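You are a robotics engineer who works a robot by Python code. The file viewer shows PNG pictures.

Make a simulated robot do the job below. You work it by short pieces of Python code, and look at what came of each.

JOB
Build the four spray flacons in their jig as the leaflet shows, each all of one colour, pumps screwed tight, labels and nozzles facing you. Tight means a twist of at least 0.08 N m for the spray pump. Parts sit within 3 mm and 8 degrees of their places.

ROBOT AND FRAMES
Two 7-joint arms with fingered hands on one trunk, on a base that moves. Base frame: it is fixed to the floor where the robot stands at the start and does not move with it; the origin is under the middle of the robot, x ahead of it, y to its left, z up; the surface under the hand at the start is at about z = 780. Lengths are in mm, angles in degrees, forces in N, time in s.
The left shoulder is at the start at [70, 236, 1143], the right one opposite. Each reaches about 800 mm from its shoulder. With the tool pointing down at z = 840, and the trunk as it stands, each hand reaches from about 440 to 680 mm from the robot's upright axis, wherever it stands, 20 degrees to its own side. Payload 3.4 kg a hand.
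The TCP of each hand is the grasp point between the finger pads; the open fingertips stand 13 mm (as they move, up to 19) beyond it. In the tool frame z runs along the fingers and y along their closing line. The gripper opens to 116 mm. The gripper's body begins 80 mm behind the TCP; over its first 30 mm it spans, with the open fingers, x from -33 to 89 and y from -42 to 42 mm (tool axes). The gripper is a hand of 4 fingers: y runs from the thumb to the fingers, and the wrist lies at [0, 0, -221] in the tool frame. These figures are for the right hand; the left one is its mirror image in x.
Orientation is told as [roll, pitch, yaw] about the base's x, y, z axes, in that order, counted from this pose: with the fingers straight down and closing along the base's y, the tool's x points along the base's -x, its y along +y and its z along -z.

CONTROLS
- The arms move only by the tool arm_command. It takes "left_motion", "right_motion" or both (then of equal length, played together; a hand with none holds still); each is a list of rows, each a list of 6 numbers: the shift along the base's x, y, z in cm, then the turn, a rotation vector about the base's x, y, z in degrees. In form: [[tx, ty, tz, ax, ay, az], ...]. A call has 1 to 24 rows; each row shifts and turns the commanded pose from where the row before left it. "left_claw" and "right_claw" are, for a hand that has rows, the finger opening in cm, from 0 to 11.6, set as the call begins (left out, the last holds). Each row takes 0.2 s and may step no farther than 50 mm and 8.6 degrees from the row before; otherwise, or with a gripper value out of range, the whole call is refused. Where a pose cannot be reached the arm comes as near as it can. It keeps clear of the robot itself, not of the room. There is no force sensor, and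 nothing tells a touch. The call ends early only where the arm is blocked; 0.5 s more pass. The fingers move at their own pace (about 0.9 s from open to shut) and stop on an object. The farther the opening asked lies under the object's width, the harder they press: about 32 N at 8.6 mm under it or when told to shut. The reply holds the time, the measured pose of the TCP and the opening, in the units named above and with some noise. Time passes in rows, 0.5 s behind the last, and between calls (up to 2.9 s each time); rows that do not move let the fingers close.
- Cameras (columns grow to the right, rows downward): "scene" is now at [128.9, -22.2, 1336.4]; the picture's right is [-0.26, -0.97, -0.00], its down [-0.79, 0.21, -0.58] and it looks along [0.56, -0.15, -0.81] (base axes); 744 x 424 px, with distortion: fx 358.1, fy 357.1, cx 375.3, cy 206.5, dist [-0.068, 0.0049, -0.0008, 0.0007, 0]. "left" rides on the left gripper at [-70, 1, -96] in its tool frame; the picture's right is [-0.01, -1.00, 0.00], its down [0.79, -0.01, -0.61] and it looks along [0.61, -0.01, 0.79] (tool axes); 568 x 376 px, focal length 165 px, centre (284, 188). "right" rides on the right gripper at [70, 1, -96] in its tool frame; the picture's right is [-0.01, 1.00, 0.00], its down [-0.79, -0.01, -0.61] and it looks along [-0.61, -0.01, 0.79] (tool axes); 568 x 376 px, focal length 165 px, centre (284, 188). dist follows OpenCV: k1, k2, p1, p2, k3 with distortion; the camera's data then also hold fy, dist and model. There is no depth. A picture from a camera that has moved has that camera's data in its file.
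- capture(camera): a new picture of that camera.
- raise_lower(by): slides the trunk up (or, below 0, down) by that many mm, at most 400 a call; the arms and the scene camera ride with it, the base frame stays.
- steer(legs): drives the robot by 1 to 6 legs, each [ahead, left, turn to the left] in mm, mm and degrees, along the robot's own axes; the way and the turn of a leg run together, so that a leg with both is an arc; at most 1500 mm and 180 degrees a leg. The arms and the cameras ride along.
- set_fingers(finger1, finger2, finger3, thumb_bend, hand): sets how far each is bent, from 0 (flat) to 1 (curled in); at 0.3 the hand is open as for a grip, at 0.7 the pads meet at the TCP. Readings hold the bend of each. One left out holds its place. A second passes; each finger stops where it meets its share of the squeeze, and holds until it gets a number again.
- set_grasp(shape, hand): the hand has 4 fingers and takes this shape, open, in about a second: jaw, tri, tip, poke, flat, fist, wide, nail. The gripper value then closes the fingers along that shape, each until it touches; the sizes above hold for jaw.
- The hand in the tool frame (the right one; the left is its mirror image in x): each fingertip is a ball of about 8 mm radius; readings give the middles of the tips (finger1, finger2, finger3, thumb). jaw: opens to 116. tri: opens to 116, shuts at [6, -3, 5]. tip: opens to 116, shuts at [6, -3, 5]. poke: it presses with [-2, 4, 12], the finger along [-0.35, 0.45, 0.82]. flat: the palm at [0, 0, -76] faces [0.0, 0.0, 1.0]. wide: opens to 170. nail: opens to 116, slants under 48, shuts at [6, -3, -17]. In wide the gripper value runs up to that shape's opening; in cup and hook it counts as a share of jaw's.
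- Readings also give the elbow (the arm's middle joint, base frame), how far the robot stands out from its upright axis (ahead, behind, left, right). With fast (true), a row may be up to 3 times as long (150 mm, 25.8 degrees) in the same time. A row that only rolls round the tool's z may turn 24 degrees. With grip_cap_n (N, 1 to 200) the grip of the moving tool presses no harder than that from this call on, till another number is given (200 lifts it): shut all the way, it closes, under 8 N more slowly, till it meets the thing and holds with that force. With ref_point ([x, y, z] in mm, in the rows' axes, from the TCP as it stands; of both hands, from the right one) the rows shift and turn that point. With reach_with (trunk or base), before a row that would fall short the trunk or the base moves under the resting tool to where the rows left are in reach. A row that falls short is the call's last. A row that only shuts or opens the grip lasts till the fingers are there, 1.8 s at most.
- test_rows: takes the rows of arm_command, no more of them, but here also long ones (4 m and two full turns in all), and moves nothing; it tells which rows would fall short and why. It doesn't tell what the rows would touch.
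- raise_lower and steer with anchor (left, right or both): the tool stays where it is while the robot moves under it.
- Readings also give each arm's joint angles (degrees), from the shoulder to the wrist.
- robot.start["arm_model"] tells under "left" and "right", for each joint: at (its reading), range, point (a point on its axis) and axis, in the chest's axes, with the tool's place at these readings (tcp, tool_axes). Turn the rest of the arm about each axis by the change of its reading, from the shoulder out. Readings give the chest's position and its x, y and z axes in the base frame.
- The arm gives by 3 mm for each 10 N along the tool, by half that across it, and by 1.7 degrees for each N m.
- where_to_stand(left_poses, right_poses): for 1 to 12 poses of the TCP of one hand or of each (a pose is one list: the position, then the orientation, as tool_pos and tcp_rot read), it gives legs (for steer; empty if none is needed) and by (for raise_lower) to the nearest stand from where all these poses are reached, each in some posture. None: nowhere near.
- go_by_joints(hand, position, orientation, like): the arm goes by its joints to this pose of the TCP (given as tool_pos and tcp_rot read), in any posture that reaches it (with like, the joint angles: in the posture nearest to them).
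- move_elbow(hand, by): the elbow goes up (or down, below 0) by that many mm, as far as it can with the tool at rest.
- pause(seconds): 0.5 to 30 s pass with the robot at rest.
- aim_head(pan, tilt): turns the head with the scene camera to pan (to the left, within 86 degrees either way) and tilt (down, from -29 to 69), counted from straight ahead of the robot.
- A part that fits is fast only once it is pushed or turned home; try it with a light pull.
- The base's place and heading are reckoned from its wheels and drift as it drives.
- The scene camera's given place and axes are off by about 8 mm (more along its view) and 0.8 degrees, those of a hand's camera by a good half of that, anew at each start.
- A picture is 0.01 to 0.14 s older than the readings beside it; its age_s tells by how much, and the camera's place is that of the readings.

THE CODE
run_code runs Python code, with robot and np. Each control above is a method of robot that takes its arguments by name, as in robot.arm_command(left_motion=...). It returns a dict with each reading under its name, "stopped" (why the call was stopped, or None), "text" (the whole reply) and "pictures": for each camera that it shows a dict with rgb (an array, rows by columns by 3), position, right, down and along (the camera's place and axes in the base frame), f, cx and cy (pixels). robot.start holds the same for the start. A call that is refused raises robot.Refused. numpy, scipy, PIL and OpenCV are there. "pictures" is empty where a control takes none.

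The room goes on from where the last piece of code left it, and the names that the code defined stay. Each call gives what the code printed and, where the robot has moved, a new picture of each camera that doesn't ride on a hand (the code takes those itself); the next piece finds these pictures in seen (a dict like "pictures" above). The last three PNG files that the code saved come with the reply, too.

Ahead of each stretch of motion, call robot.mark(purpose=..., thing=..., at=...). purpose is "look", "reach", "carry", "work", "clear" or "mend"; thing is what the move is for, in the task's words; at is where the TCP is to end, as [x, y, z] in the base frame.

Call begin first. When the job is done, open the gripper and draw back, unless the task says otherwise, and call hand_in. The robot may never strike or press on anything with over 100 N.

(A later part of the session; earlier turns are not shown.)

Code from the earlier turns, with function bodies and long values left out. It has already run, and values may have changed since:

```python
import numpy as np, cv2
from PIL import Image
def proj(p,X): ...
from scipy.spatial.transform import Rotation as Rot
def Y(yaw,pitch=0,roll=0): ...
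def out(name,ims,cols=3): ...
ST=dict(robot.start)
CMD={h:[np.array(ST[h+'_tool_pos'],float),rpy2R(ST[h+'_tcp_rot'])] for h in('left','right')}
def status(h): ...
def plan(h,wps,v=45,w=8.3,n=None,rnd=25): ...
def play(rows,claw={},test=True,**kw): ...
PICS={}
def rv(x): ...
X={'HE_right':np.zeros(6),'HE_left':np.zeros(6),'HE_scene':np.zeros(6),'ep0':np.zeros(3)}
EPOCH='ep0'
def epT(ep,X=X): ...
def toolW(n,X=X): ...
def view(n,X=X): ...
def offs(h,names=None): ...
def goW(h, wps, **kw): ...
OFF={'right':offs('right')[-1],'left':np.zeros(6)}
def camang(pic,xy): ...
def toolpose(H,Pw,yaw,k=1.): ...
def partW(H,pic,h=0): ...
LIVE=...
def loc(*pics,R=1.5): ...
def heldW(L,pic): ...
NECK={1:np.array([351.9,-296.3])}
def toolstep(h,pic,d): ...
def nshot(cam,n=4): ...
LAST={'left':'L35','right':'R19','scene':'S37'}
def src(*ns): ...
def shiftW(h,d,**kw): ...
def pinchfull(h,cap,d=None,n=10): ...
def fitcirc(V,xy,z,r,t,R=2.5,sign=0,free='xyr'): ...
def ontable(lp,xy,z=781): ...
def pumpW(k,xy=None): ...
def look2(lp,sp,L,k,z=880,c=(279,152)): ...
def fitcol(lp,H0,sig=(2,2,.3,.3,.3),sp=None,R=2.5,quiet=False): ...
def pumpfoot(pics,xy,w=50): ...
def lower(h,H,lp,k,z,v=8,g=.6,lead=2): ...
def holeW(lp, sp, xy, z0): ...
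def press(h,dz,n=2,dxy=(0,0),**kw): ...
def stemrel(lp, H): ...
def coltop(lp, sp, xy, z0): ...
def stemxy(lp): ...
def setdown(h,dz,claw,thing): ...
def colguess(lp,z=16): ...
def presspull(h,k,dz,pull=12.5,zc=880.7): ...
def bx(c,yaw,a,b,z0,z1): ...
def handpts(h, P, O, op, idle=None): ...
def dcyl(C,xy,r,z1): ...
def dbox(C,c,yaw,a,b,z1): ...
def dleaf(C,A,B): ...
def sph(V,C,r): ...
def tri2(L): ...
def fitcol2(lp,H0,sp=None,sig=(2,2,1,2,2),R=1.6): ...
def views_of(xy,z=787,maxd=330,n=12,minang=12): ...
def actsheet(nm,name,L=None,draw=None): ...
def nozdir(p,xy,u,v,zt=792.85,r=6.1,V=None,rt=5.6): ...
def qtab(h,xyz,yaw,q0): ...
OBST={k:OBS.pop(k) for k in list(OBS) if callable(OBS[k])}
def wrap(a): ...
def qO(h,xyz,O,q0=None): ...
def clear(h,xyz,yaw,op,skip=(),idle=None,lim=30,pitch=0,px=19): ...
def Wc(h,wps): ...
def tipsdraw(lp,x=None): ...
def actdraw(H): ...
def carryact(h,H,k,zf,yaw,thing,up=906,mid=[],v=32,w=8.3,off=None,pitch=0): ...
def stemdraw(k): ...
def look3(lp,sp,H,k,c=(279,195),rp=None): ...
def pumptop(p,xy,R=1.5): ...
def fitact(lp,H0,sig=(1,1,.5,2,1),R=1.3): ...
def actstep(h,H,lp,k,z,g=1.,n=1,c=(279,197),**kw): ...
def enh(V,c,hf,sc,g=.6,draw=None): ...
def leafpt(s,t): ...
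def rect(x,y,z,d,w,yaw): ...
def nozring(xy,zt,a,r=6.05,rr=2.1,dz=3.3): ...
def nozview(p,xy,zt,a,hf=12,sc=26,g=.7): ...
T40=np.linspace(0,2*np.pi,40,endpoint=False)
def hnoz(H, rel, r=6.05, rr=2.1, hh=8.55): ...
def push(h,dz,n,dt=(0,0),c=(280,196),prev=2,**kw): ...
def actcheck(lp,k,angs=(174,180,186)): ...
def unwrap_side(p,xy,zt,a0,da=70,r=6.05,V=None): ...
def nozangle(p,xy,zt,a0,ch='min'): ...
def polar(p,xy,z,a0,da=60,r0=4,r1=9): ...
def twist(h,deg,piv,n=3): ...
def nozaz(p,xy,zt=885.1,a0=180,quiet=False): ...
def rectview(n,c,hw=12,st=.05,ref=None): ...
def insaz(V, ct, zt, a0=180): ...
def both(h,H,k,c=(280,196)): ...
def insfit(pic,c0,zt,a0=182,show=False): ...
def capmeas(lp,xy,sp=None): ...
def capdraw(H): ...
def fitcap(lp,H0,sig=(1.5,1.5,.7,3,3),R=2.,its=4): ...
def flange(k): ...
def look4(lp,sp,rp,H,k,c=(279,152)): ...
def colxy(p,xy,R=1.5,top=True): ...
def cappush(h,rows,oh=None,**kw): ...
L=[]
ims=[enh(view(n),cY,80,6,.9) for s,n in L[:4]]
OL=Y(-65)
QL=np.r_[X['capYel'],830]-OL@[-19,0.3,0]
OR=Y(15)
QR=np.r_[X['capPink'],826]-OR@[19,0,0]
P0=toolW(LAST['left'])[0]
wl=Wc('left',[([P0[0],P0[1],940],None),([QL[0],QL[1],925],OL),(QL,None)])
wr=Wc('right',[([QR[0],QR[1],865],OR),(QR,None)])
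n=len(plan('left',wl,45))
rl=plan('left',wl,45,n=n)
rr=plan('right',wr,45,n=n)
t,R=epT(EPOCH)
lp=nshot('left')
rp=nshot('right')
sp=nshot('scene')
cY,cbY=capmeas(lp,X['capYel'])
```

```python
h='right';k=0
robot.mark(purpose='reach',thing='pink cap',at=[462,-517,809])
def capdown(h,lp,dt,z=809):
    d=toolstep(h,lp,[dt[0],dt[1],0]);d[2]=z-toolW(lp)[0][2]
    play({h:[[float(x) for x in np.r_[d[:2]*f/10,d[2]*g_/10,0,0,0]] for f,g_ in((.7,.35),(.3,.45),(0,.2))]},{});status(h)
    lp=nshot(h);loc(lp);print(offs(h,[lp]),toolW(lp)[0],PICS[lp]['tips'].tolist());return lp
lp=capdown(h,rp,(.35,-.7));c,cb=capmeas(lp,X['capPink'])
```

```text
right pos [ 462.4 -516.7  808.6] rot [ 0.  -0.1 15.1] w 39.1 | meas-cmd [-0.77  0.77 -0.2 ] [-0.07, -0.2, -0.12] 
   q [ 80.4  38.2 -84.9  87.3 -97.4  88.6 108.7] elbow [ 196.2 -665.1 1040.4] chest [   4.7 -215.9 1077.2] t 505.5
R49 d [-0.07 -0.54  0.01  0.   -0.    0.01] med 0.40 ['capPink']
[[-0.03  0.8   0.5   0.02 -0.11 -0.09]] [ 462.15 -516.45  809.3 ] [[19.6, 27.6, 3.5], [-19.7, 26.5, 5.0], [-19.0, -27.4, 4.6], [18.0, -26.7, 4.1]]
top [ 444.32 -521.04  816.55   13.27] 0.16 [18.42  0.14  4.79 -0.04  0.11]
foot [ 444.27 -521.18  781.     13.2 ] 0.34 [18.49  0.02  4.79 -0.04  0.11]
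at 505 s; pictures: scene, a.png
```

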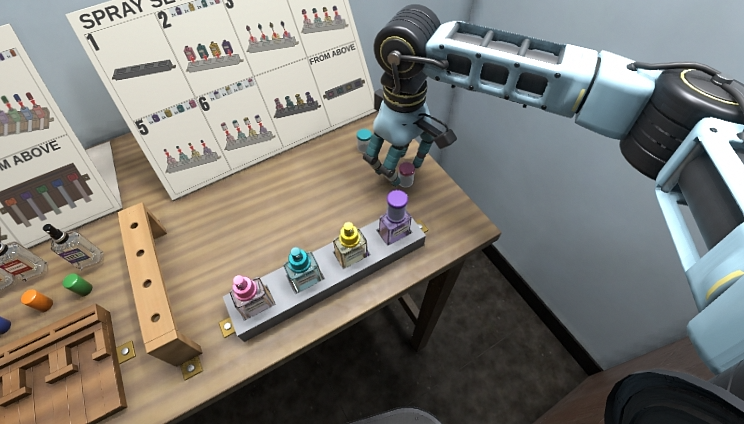

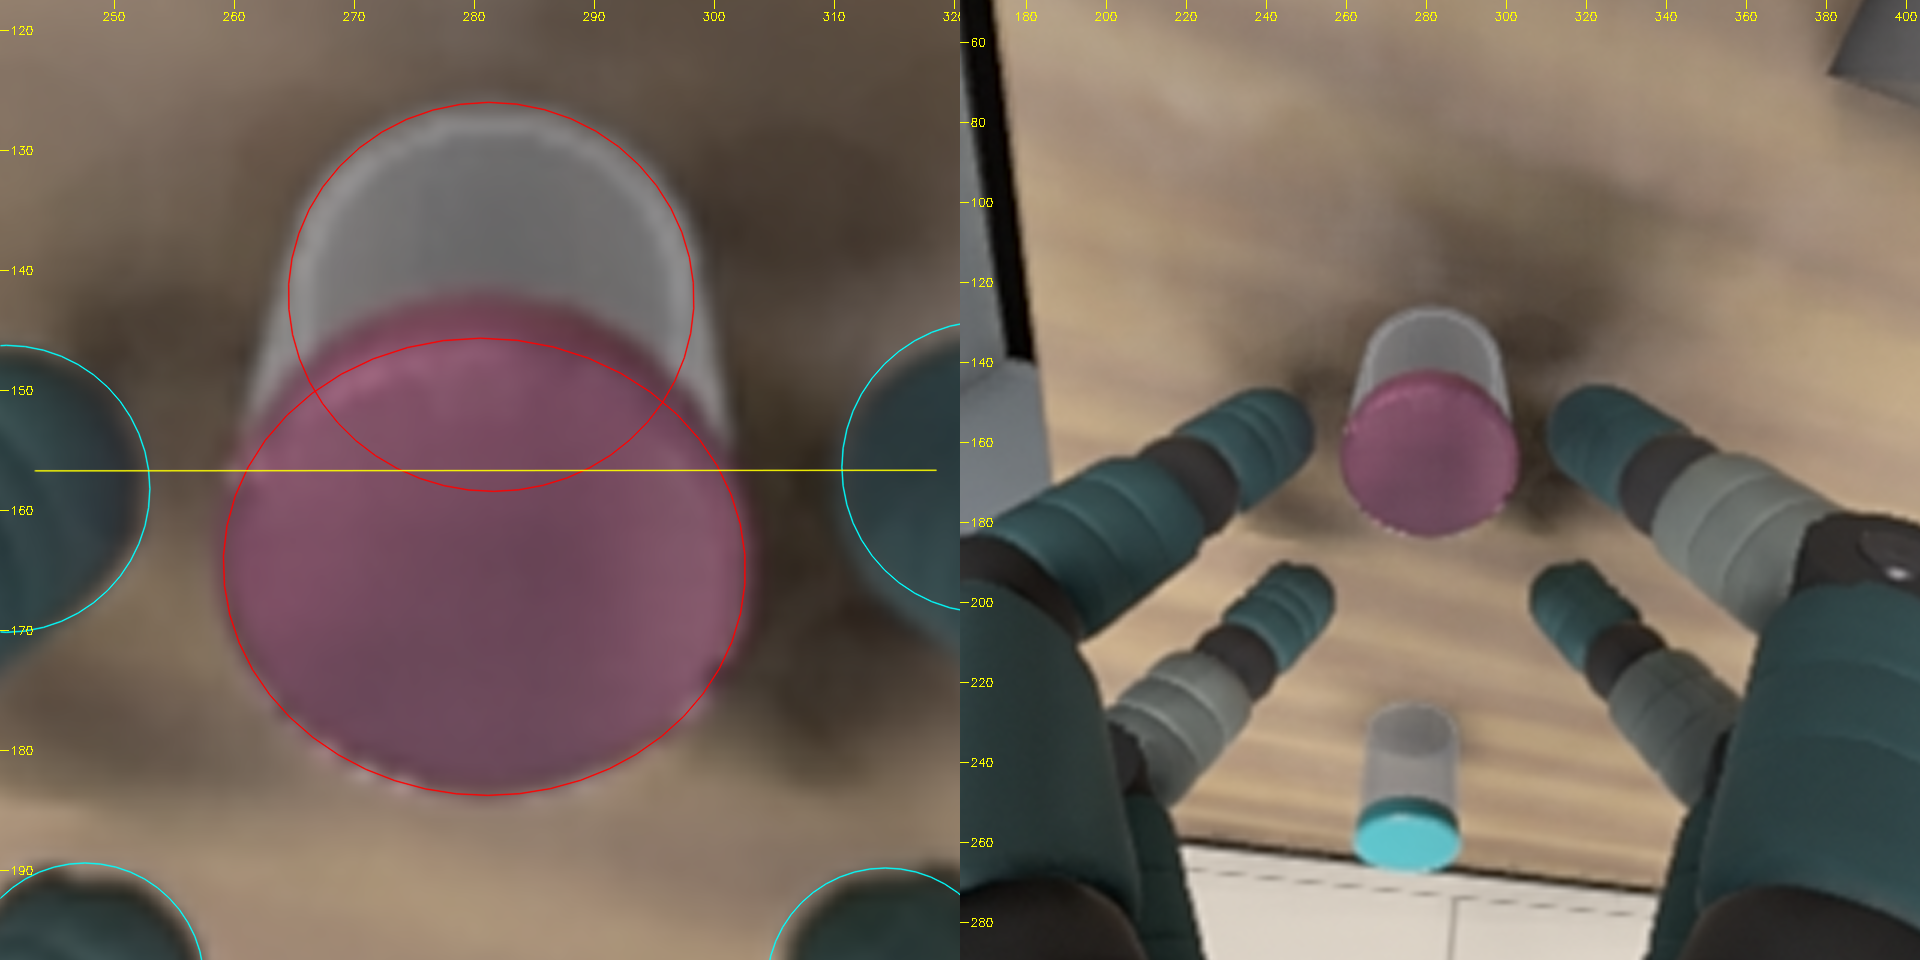

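```python
H0=ontable(lp,c,781);print(H0);Hb=fitcap(lp,H0);bias=Hb-H0;print('bias',bias)
LIVE.remove('capPink');OBST.pop('capPink',None)
pinchfull(h,18,None,n=11)
robot.mark(purpose='carry',thing='pink cap',at=[369,-220,917])
shiftW(h,[0,0,35],v=14)
lp=nshot(h);loc(lp);H=fitcap(lp,H0,R=2.6)
out('a.png',[enh(view(lp),(281,155),40,12,.7,draw=heldW(capdraw(H),lp)),enh(view(lp),(281,155),40,12,.7)])
```

```text
[18.43  0.1  28.29 -0.04  0.11]
held [18.57  0.04 27.77  0.32  0.22] +- [0.18 0.2  0.34 0.3  0.42] med 0.29
  pinch [18.7   0.13  4.  ]
bias [ 0.13 -0.06 -0.51  0.36  0.12]
right pos [ 462.5 -516.6  808.7] rot [ 0.  -0.1 15.2] w 15.3 | meas-cmd [-0.67  0.87 -0.1 ] [-0.07, -0.2, -0.02] 
   q [ 80.4  38.2 -84.9  87.3 -97.4  88.6 108.7] elbow [ 195.  -665.2 1040.4] chest [   4.7 -215.8 1077.2] t 508.4
   tips [[18.6, 19.0, 4.0], [-19.0, 4.3, 4.0], [-19.6, -6.2, 3.8], [17.3, -18.0, 3.3]]
right pos [ 463.6 -517.6  845.2] rot [ 0.  -0.2 15.2] w 15.3 | meas-cmd [ 0.43 -0.13  1.4 ] [-0.05, -0.29, -0.02] 
   q [ 85.   38.6 -84.9  88.1 -94.   91.5 109.2] elbow [ 189.6 -666.  1059.2] chest [   4.7 -216.7 1076.5] t 509.6
R50 d [ 0.06 -0.51 -0.39 -0.01  0.02 -0.02] med 0.22 ['jigtop', 'capTeal']
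held [18.91  0.27 26.31  0.07  0.96] +- [0.16 0.18 0.33 0.27 0.37] med 0.15
  pinch [18.94  0.64  4.  ]
at 510 s; pictures: scene, a.png
```

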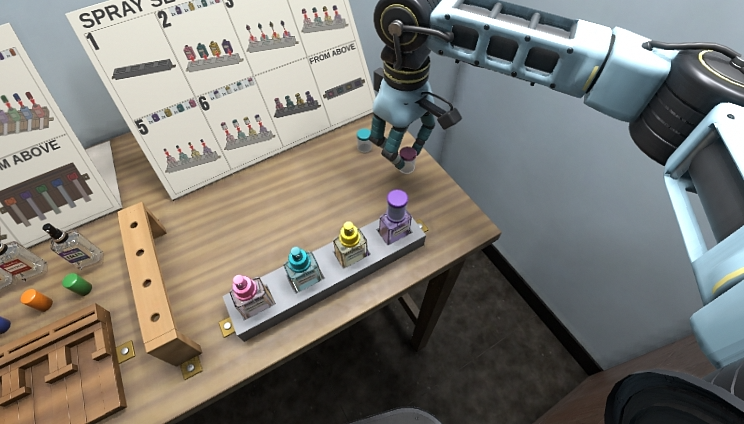

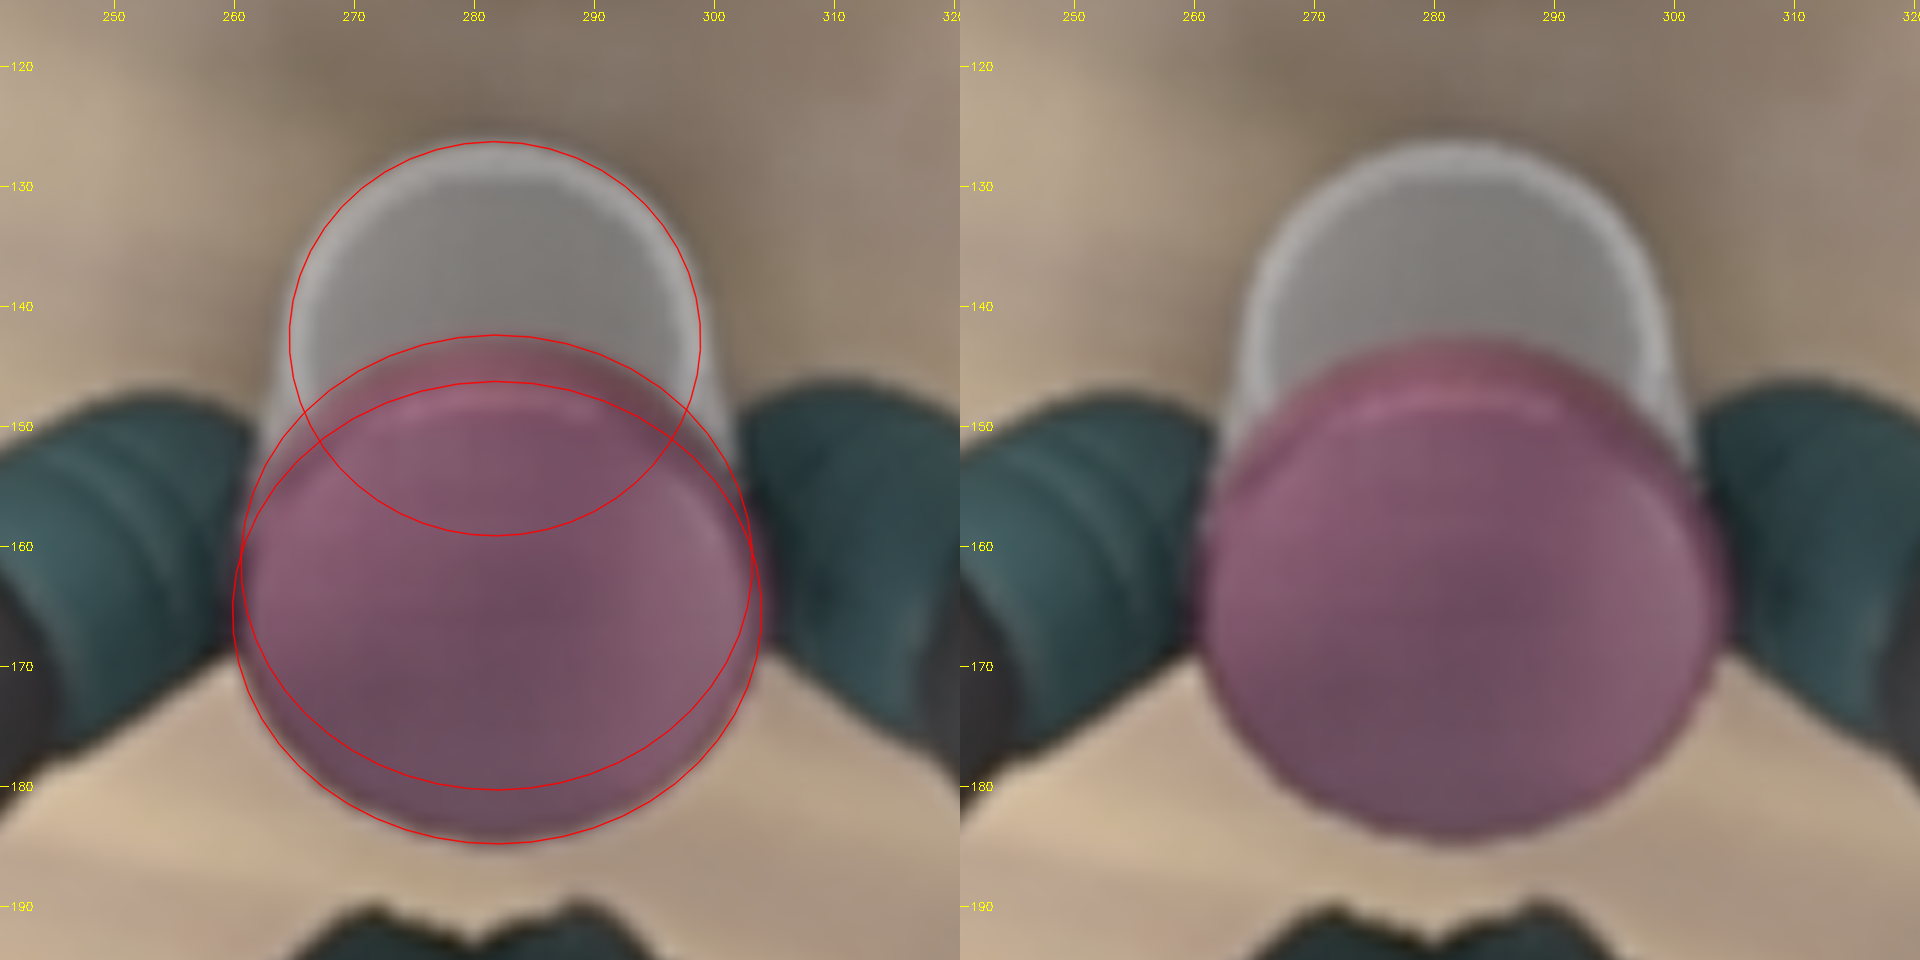

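```python
H=np.array([18.8,.3,26.8,-.15,.9])
OFF[h]=np.array([.2,-.4,.3,0,-.15,-.05])
NECK[0]=np.array([350.4,-225.0])
P0=toolW(lp)[0];P,O=toolpose(H,[*NECK[k],877],15)
robot.mark(purpose='carry',thing='pink cap',at=[float(a) for a in P])
goW(h,[([P0[0]-6,P0[1]+20,928],None),([P[0],P[1],928],O),([P[0],P[1],919],None)],v=34,rnd=14)
lp=nshot(h);sp=nshot('scene');loc(lp,sp);print(offs(h,[lp]),partW(H,lp));H1=fitcap(lp,H)
xl=colxy(lp,NECK[k]);print(xl)
look4(lp,sp,None,H,k,c=(281,148))
Image.fromarray(np.clip(view(lp)['rgb'],0,255).astype(np.uint8)).resize((1704,1128),Image.BICUBIC).save('b.png')
```

```text
right pos [ 368.4 -220.4  918.5] rot [ 0.7  0.1 15.1] w 15.3 | meas-cmd [ 0.06  0.63 -0.2 ] [-0.26, 0.04, -0.17] 
   q [ 93.3   1.6 -81.7  94.3 -85.7  97.4 153.2] elbow [ 277.  -512.2 1096.2] chest [   4.8 -213.9 1077.3] t 512.8
R51 d [ 0.16 -0.52 -0.05 -0.05 -0.01  0.02] med 0.11 ['jigtop']
S145 d [ 0.1  -0.15  0.03 -0.04 -0.02  0.  ] med 0.10 ['jigtop', 'capTeal']
[[ 0.55  0.65  0.17 -0.27  0.05 -0.21]] [ 350.65 -224.02  892.12]
held [18.84  0.2  25.87  0.17  1.26] +- [0.16 0.2  0.33 0.28 0.41] med 0.18
  pinch [18.9   0.68  4.01]
[ 349.95 -225.52]
at 513 s; pictures: scene, a.png, b.png
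```

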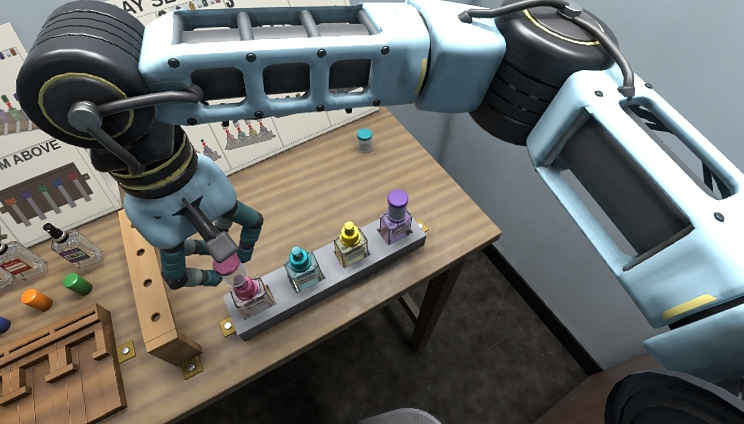

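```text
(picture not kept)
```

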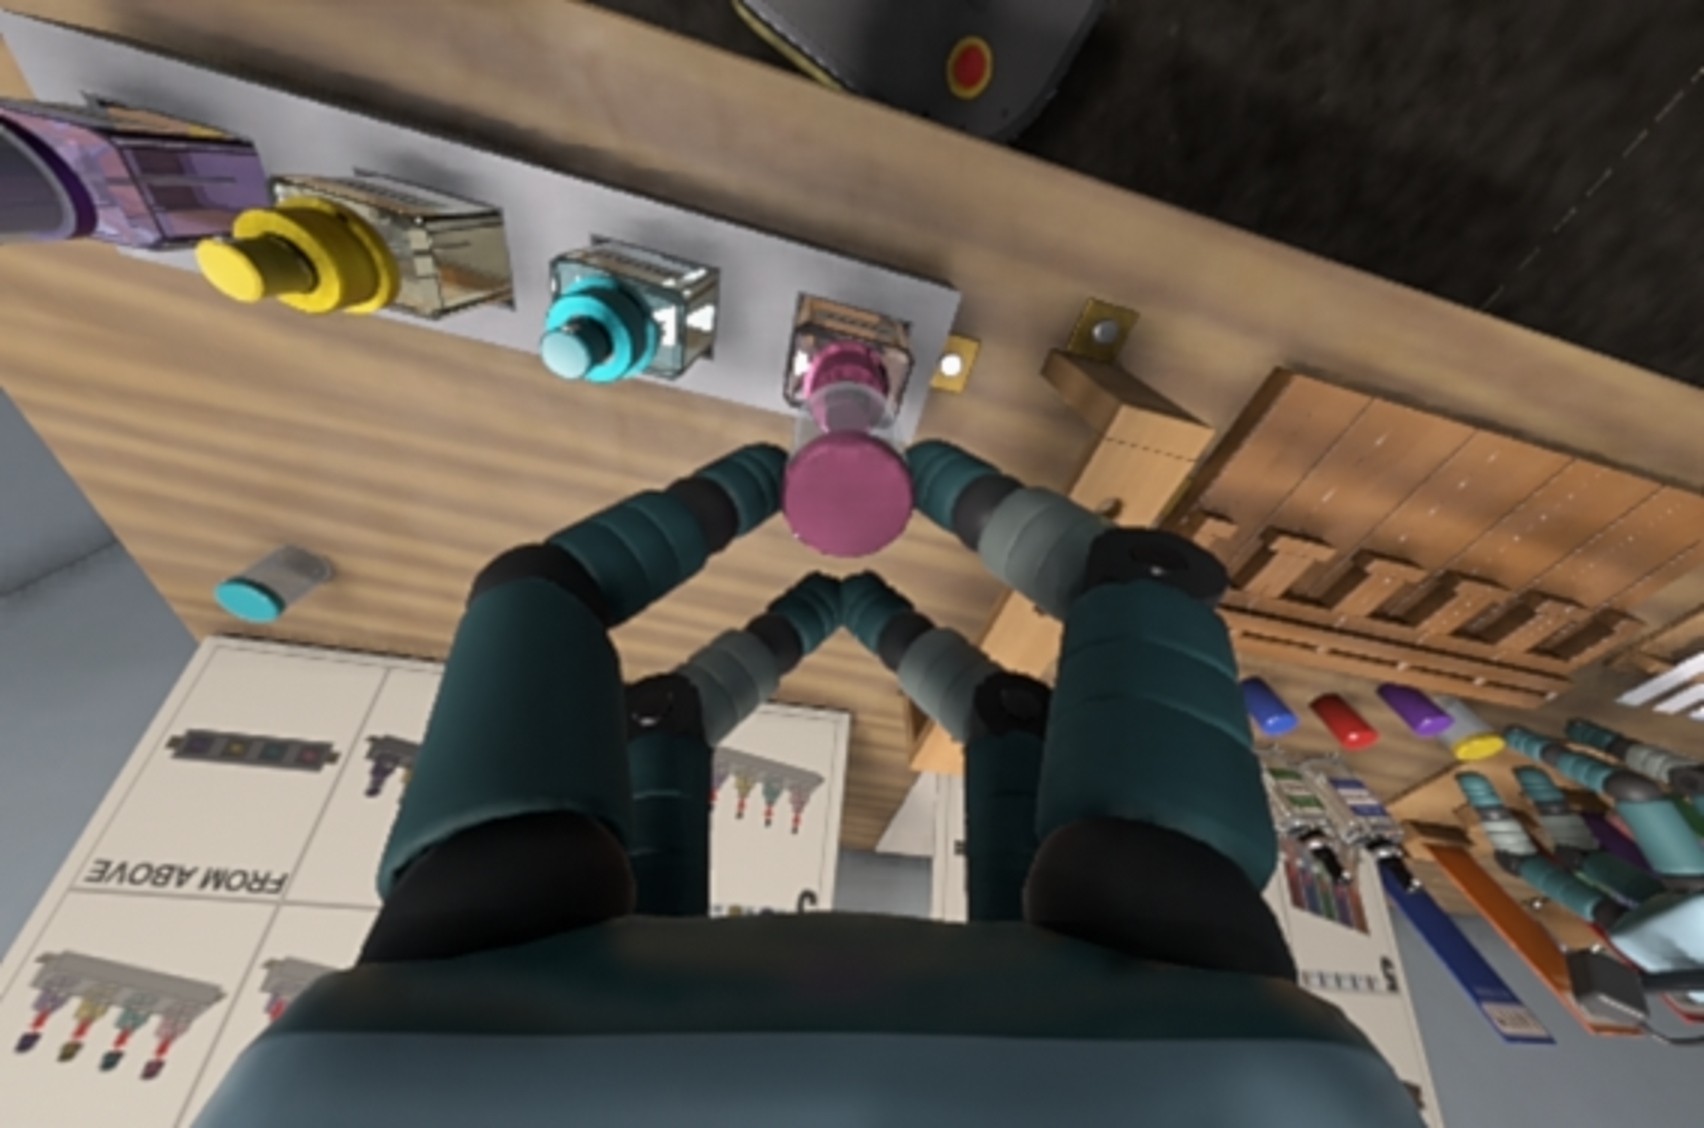

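```python
ct=nozaz(lp,NECK[1]);print(insfit(lp,ct,885.1))
ims=[nozview(lp,ct,885.1,a_,hf=12,sc=26) for a_ in (174,181,188)]
# left-hand pictures that see the pink nozzle from the front
L=[]
for n in ['L%d'%i for i in range(181,233)]:
    W=view(n);Pw=np.r_[NECK[0],883];uv=proj(W,Pw)[0];d=np.linalg.norm(W['position']-Pw)
    if 8<uv[0]<560 and 8<uv[1]<368 and abs(wrap(np.degrees(camang(n,NECK[0]))-180))<75:
        uv=proj(W,np.r_[NECK[0],885])[0];px=np.asarray(W['rgb'])[int(round(uv[1])),int(round(uv[0]))]
        L.append((n,int(d),int(np.degrees(camang(n,NECK[0]))),px.round().tolist()))
print(L)
c_,e=fitcirc(view('S144'),NECK[0],885.2,5.8,T40,R=1.5,free='xy')
ims+=[nozview('S144',c_,885.2,a_,hf=12,sc=26,g=1.1) for a_ in (172,180,188)]
out('a.png',ims)
```

```text
R51 [ 351.32 -296.17  885.1     5.74] 0.12 ends 162.2 240.0 mid 201.1
[ 72.3 170.    2.2  71.4]
[('L181', 133, -149, [218.0, 130.0, 166.0]), ('L187', 221, -116, [242.0, 137.0, 183.0]), ('L188', 221, -115, [238.0, 134.0, 180.0]), ('L189', 219, -116, [236.0, 137.0, 180.0]), ('L190', 217, -115, [236.0, 133.0, 178.0]), ('L191', 217, -116, [230.0, 128.0, 172.0]), ('L192', 219, -116, [246.0, 142.0, 187.0]), ('L193', 217, -116, [241.0, 136.0, 182.0])]
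at 513 s; pictures: a.png
```

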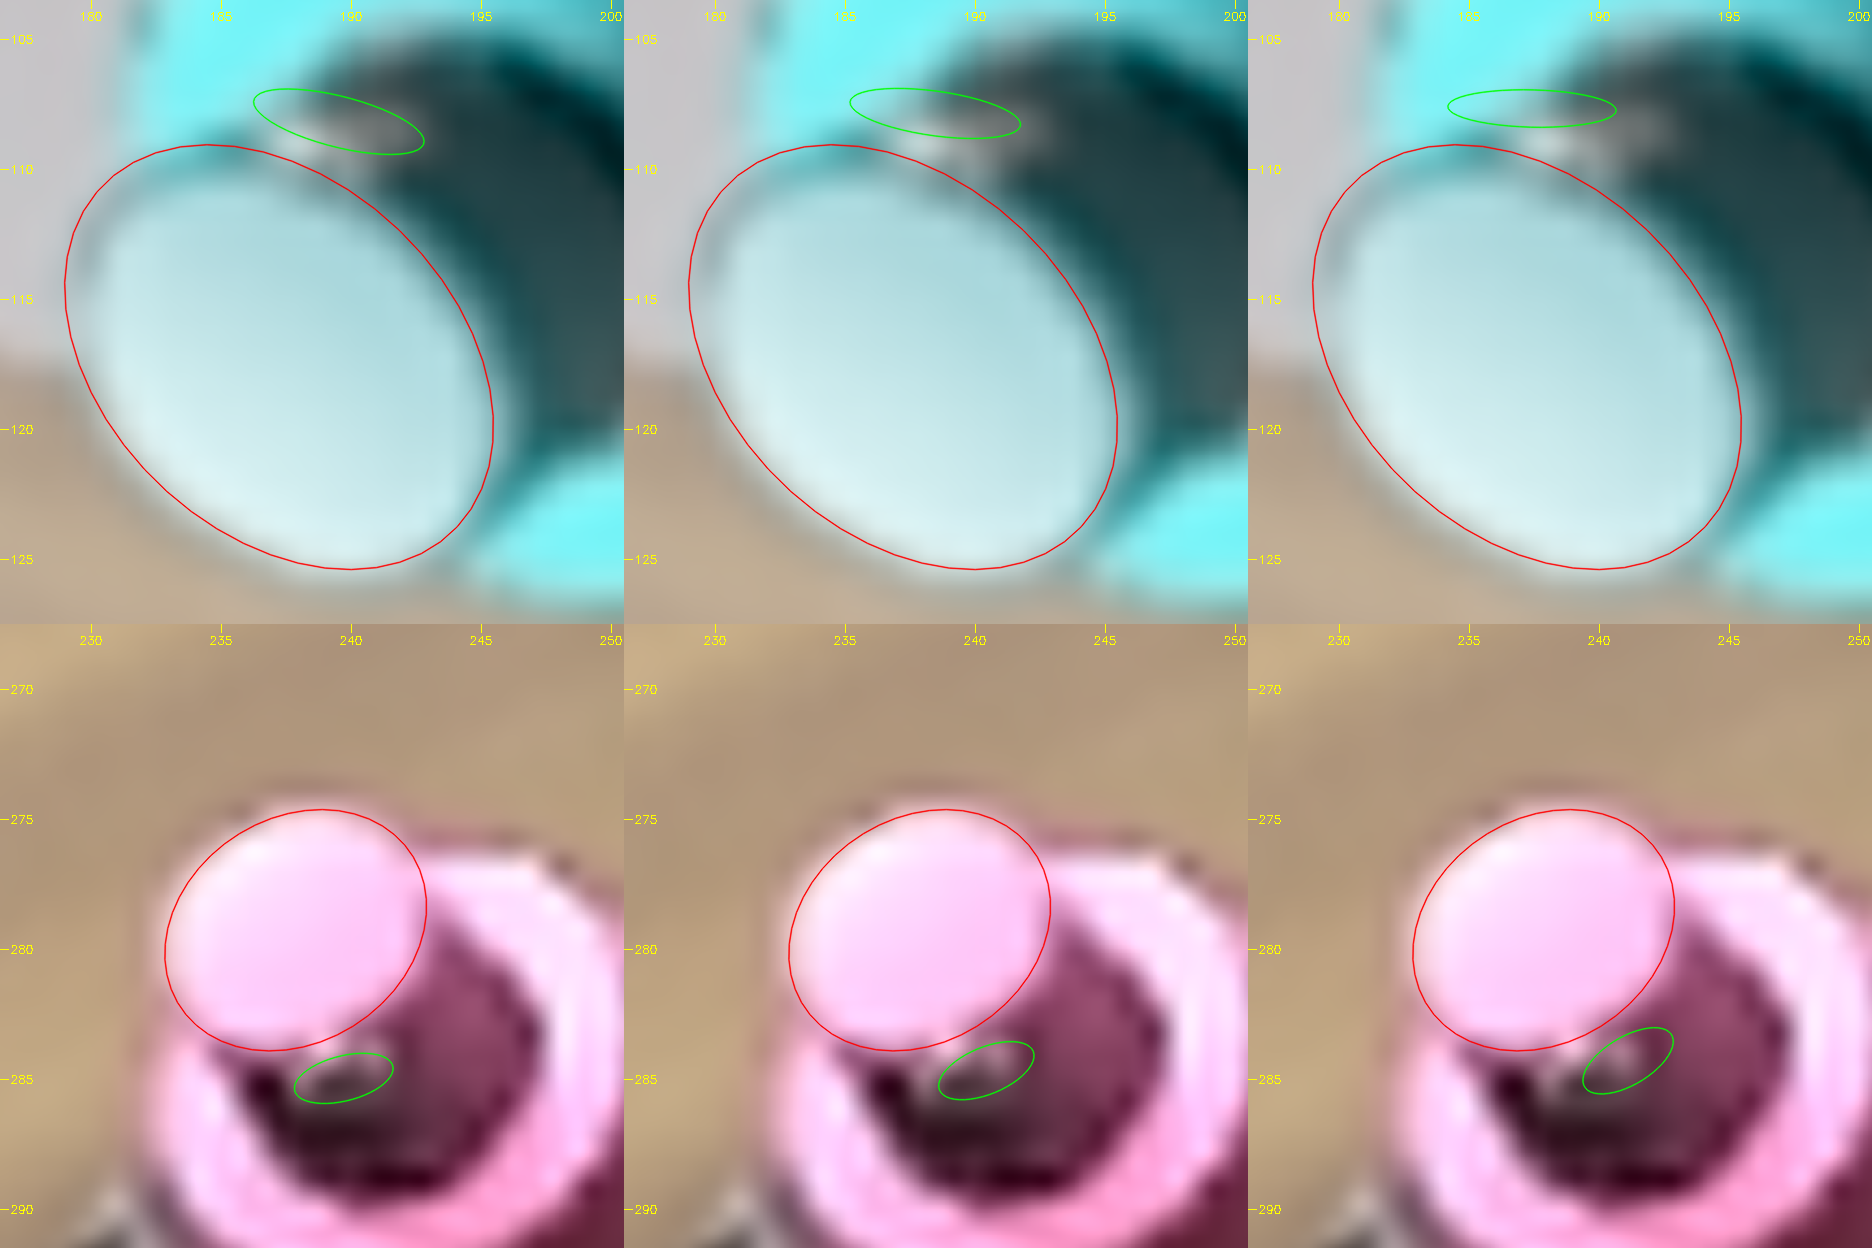

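```python
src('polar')
def unwrap(p,xy,zt=885.1,r=6.1,g=.8):
    V=view(p);c,e=fitcirc(V,xy,zt,5.8,T40,R=2,free='xyr')
    A,Zz=np.meshgrid(np.arange(120,240,.2),np.arange(1.5,-9,-.025*1.5));Pw=np.stack([c[0]+r*np.cos(np.radians(A)),c[1]+r*np.sin(np.radians(A)),zt+Zz],-1)
    uv=proj(V,Pw.reshape(-1,3)).reshape(*A.shape,2).astype(np.float32);im=cv2.remap(np.asarray(V['rgb'],np.float32),uv[...,0],uv[...,1],cv2.INTER_CUBIC)
    im=np.ascontiguousarray(np.clip(255*(np.clip(im,0,255)/255)**g,0,255).astype(np.uint8))
    for a in range(130,240,10):
        x=int((a-120)/.2);cv2.line(im,(x,0),(x,25 if a!=180 else im.shape[0]),(255,255,0),1);cv2.putText(im,str(a),(x-12,38),0,.4,(255,0,0),1)
    cv2.putText(im,'%s cam %d r %.2f'%(p,np.degrees(camang(p,xy)),c[3]),(10,im.shape[0]-10),0,.6,(0,255,0),2);return im
ims=[unwrap('L181',NECK[0]),unwrap('S144',NECK[0]),unwrap('S135',NECK[0]),unwrap('R51',NECK[1]),unwrap('S144',NECK[1]),unwrap('S145',NECK[1]),
     unwrap('L193',NECK[2]),unwrap('S144',NECK[2]),unwrap('S145',NECK[2]),unwrap('L208',NECK[3]),unwrap('S125',NECK[3]),unwrap('S135',NECK[3]),unwrap('L193',NECK[0]),unwrap('S135',NECK[1]),unwrap('R51',NECK[2])]
out('a.png',ims,3)
```

```text
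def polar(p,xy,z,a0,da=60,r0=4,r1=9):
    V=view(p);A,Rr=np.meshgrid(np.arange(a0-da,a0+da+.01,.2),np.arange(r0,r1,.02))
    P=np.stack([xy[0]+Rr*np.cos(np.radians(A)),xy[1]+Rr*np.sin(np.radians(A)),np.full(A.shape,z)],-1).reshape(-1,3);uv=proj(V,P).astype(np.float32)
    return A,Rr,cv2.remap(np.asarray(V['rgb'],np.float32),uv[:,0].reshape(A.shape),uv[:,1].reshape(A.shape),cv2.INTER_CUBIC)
at 513 s; pictures: a.png
```

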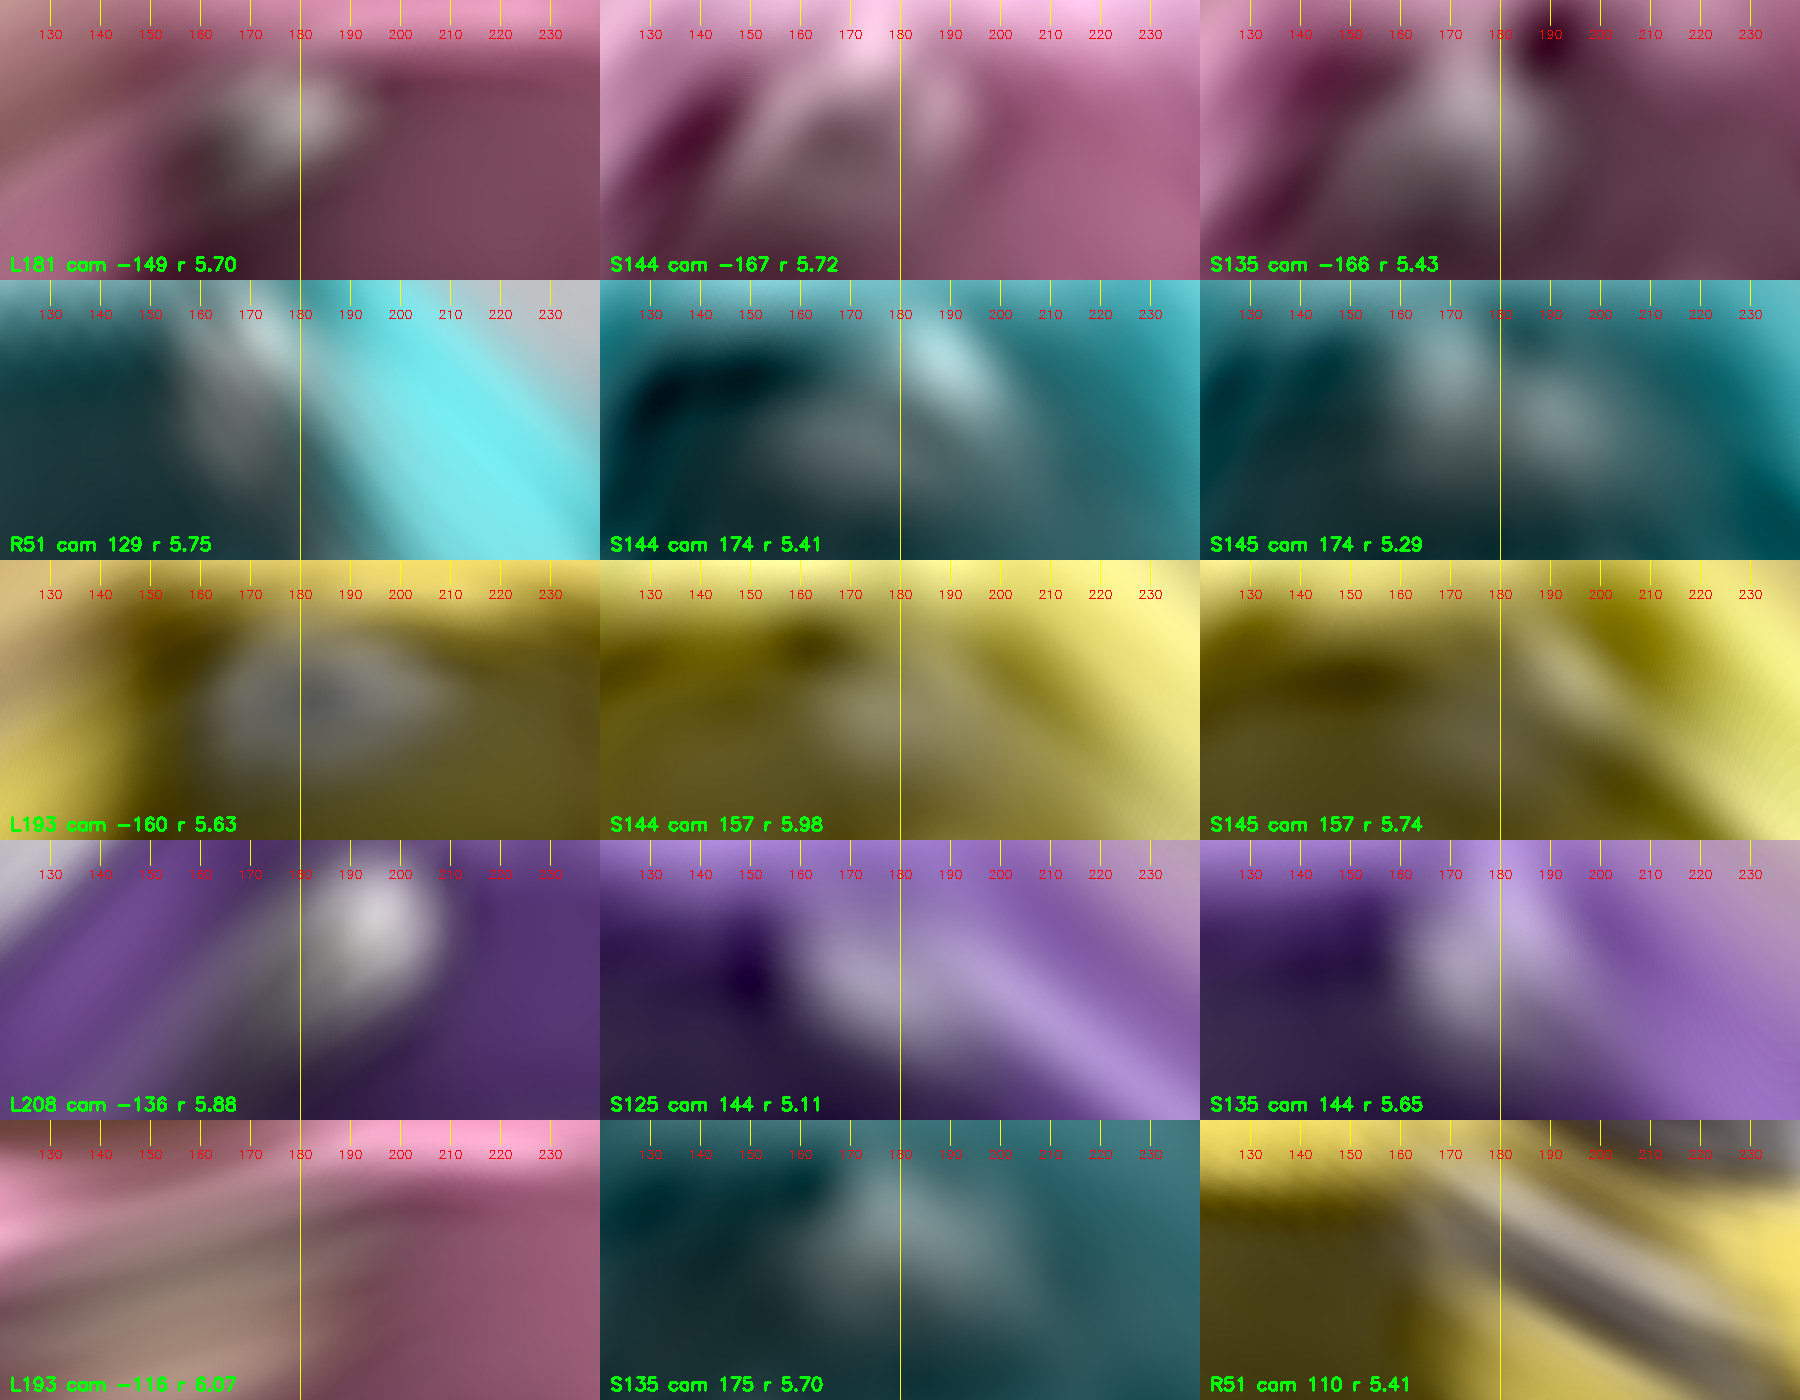

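```python
def unwrapA(p,c,zt=885.1,r=6.1):
    V=view(p);A,Zz=np.meshgrid(np.arange(120,240,.2),np.arange(1.5,-9,-.025*1.5));Pw=np.stack([c[0]+r*np.cos(np.radians(A)),c[1]+r*np.sin(np.radians(A)),zt+Zz],-1)
    uv=proj(V,Pw.reshape(-1,3)).reshape(*A.shape,2).astype(np.float32);return cv2.remap(np.asarray(V['rgb'],np.float32),uv[...,0],uv[...,1],cv2.INTER_CUBIC)
def label(im,txt):
    im=np.ascontiguousarray(np.clip(im,0,255).astype(np.uint8))
    for a in range(130,240,10):
        x=int((a-120)/.2);cv2.line(im,(x,0),(x,25 if a!=180 else im.shape[0]),(255,255,0),1);cv2.putText(im,str(a),(x-12,38),0,.4,(255,0,0),1)
    cv2.putText(im,txt,(10,im.shape[0]-10),0,.6,(0,255,0),2);return im
print([(n,PICS[n]['clock']) for n in ('L181','L193','L208','L221') if 'clock' in PICS[n]],PICS['S144'].keys())
ims=[]
for kk,rng in ((0,range(104,145)),(1,range(135,146)),(2,range(113,146)),(3,range(125,137))):
    S_=[];used=[];cs=[]
    for i in rng:
        n='S%d'%i;V=view(n);uv=proj(V,np.r_[NECK[kk],885.1])[0];px=np.asarray(V['rgb'])[int(round(uv[1])),int(round(uv[0]))]
        c,e=fitcirc(V,NECK[kk],885.1,5.7,T40,R=1.5,free='xy')
        ok=[px[0]>px[1]+25,px[1]>px[0]+25,px[0]>px[2]+40,px[2]>px[1]+40][kk]
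        if ok and np.linalg.norm(c[:2]-NECK[kk])<1.6: S_.append(unwrapA(n,c));used.append(i);cs.append(c[:2])
    print(kk,used,np.mean(cs,0),np.std(cs,0));m=np.mean(S_,0)
    sat=m.min(2)/m.max(2);g=np.repeat(((sat-sat.min())/(sat.max()-sat.min())*255)[...,None],3,2)
    mn=m.min(2);g2=np.repeat(((mn-mn.min())/(np.percentile(mn,90)-mn.min())*255)[...,None],3,2)
    ims+=[label(m*1.5,'k%d'%kk),label(g,'greyness'),label(g2,'min')]
out('a.png',ims,3)
```

```text
[] dict_keys(['position', 'right', 'down', 'along', 'f', 'cx', 'cy', 'fy', 'dist', 'model', 'age_s', 'rgb', 'cam', 'ep', 'base'])
0 [104, 105, 106, 107, 108, 109, 110, 111, 112, 113, 114, 115, 116, 117, 118, 119, 120, 121, 122, 123, 124, 125, 126, 127, 128, 129, 130, 131, 132, 133, 134, 135, 136, 137, 138, 139, 140, 141, 142, 143, 144] [ 350.18 -225.19] [0.25 0.22]
1 [135, 136, 137, 138, 139, 140, 141, 142, 143, 144, 145] [ 351.38 -296.69] [0.08 0.18]
2 [113, 114, 115, 116, 117, 118, 119, 120, 121, 122, 123, 124, 125, 126, 127, 128, 129, 130, 131, 132, 133, 134, 135, 136, 137, 138, 139, 140, 141, 142, 143, 144, 145] [ 351.76 -368.33] [0.14 0.27]
3 [125, 126, 127, 128, 129, 130, 131, 132, 133, 134, 135, 136] [ 352.88 -440.99] [0.22 0.17]
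at 513 s; pictures: a.png
```

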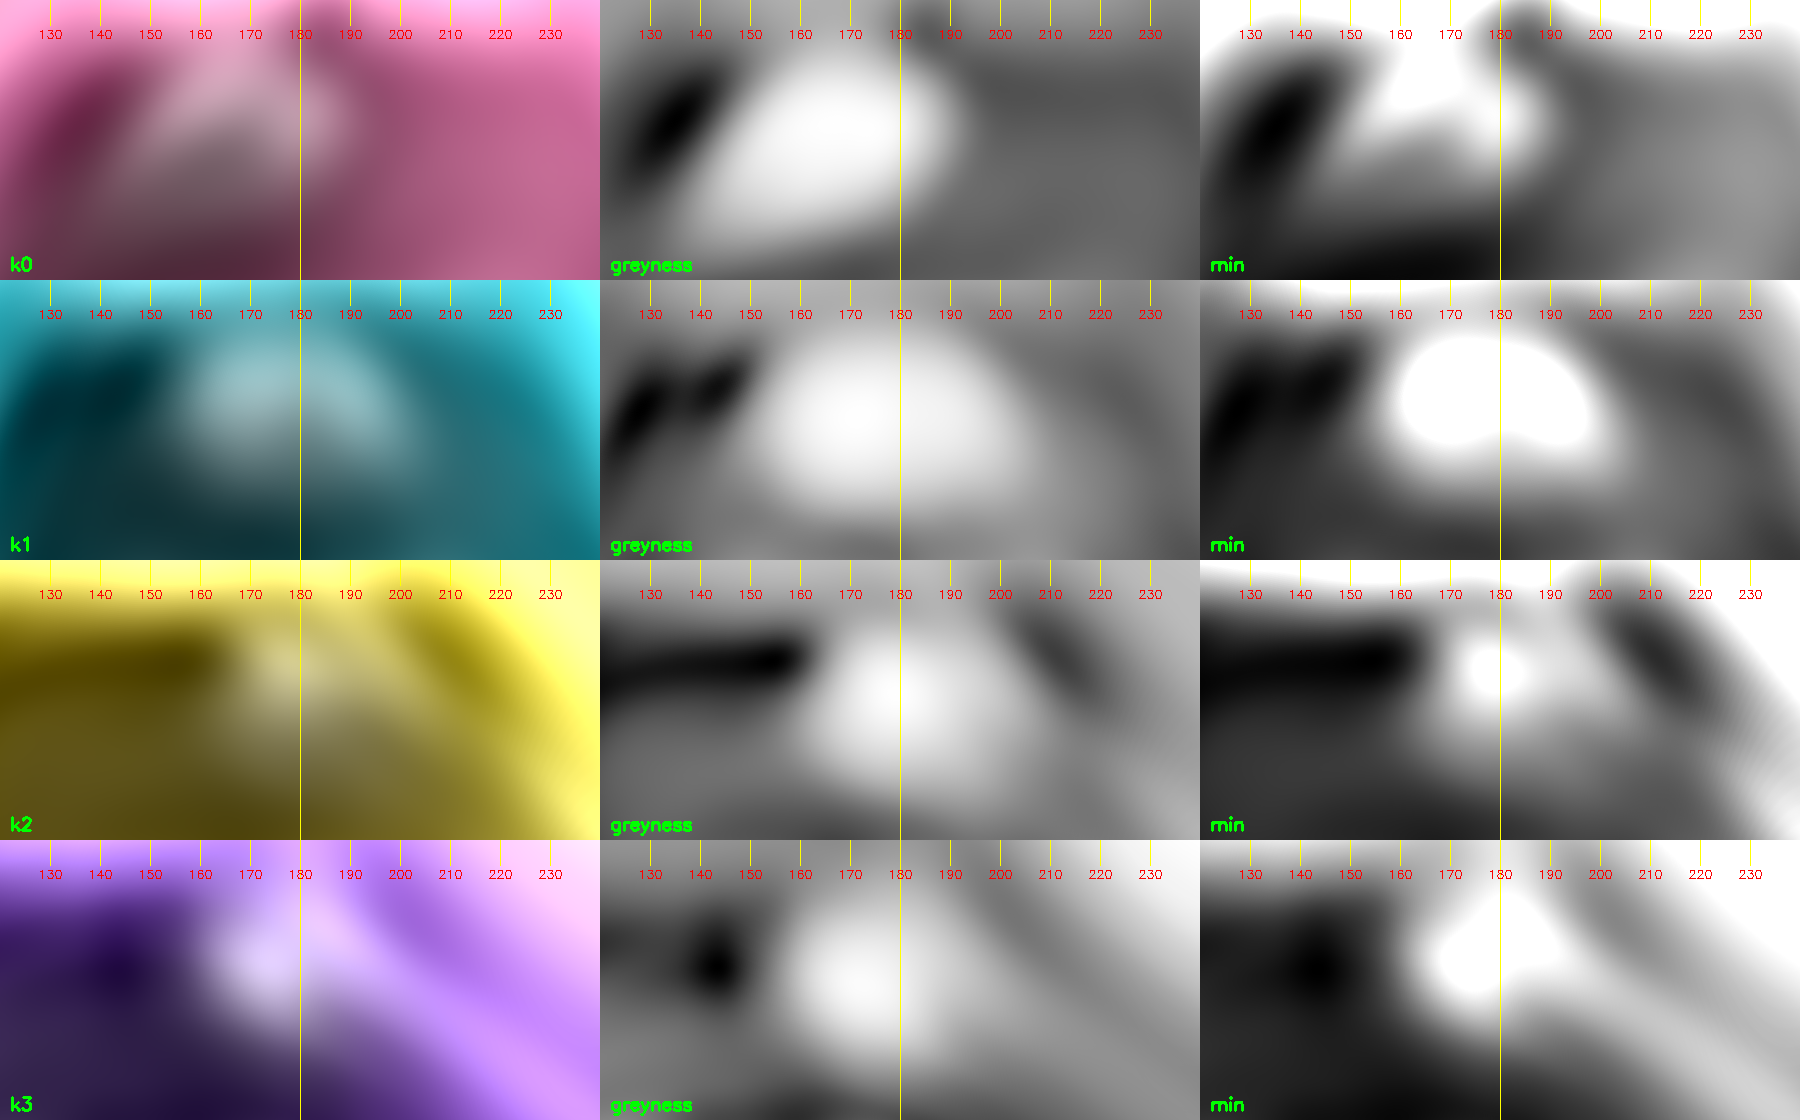

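```python
ims=[]
for i in range(176,182):
    n='L%d'%i;ims.append(enh(view(n),(280,198),13,24,.7))
out('a.png',ims,3)
print([(i,PICS['L%d'%i]['tips'][[1,2],1].tolist(),np.round(Rot.from_matrix(toolW('L%d'%i)[1]@Y(0).T).as_euler('xyz',degrees=True),1).tolist()) for i in range(172,183)])
def botyaw(p,kk,a0=0):
    # yaw of the bottle from its shoulder's outline
    V=view(p);return enh(V,(*NECK[kk],845.5),30,10,.8,draw=[np.array([np.r_[NECK[kk],845.5]+rv([0,0,a0])@np.array([sx*13,sy*19,0]) for sx,sy in((-1,-1),(-1,1),(1,1),(1,-1),(-1,-1))])])
def topdown(p,kk,z=845.5,hw=26,st=.08):
    V=view(p);g=np.arange(hw,-hw,-st);Yy,Xx=np.meshgrid(g,g);Pw=np.stack([NECK[kk][0]+Xx,NECK[kk][1]+Yy,np.full(Xx.shape,z)],-1)
    uv=proj(V,Pw.reshape(-1,3)).reshape(*Xx.shape,2).astype(np.float32);im=np.ascontiguousarray(np.clip(cv2.remap(np.asarray(V['rgb'],np.float32),uv[...,0],uv[...,1],cv2.INTER_CUBIC),0,255).astype(np.uint8))
    for s in (-13,13): cv2.line(im,(0,int((hw-s)/st)),(im.shape[1],int((hw-s)/st)),(255,0,0),1)
    return im
out('b.png',[topdown('R51',0),topdown('S144',0),topdown('R51',1),topdown('S144',1),topdown('S144',2),topdown('S144',3)],3)
```

```text
[(172, [9.9, -11.0], [0.1, -0.2, -148.1]), (173, [9.9, -11.0], [0.1, -0.2, -148.0]), (174, [9.9, -11.0], [0.1, -0.1, -148.0]), (175, [9.9, -11.0], [0.2, 0.2, -148.0]), (176, [9.9, -11.0], [0.2, 0.2, -148.1]), (177, [10.2, -10.9], [0.2, 0.2, -148.1]), (178, [10.2, -10.9], [0.1, -0.0, -148.1]), (179, [10.2, -10.9], [0.1, -0.1, -148.0]), (180, [10.2, -10.9], [0.3, 0.2, -148.0]), (181, [20.9, -21.7], [0.1, -0.1, -148.1]), (182, [20.9, -21.7], [-0.0, -0.0, -71.9])]
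at 513 s; pictures: a.png, b.png
```

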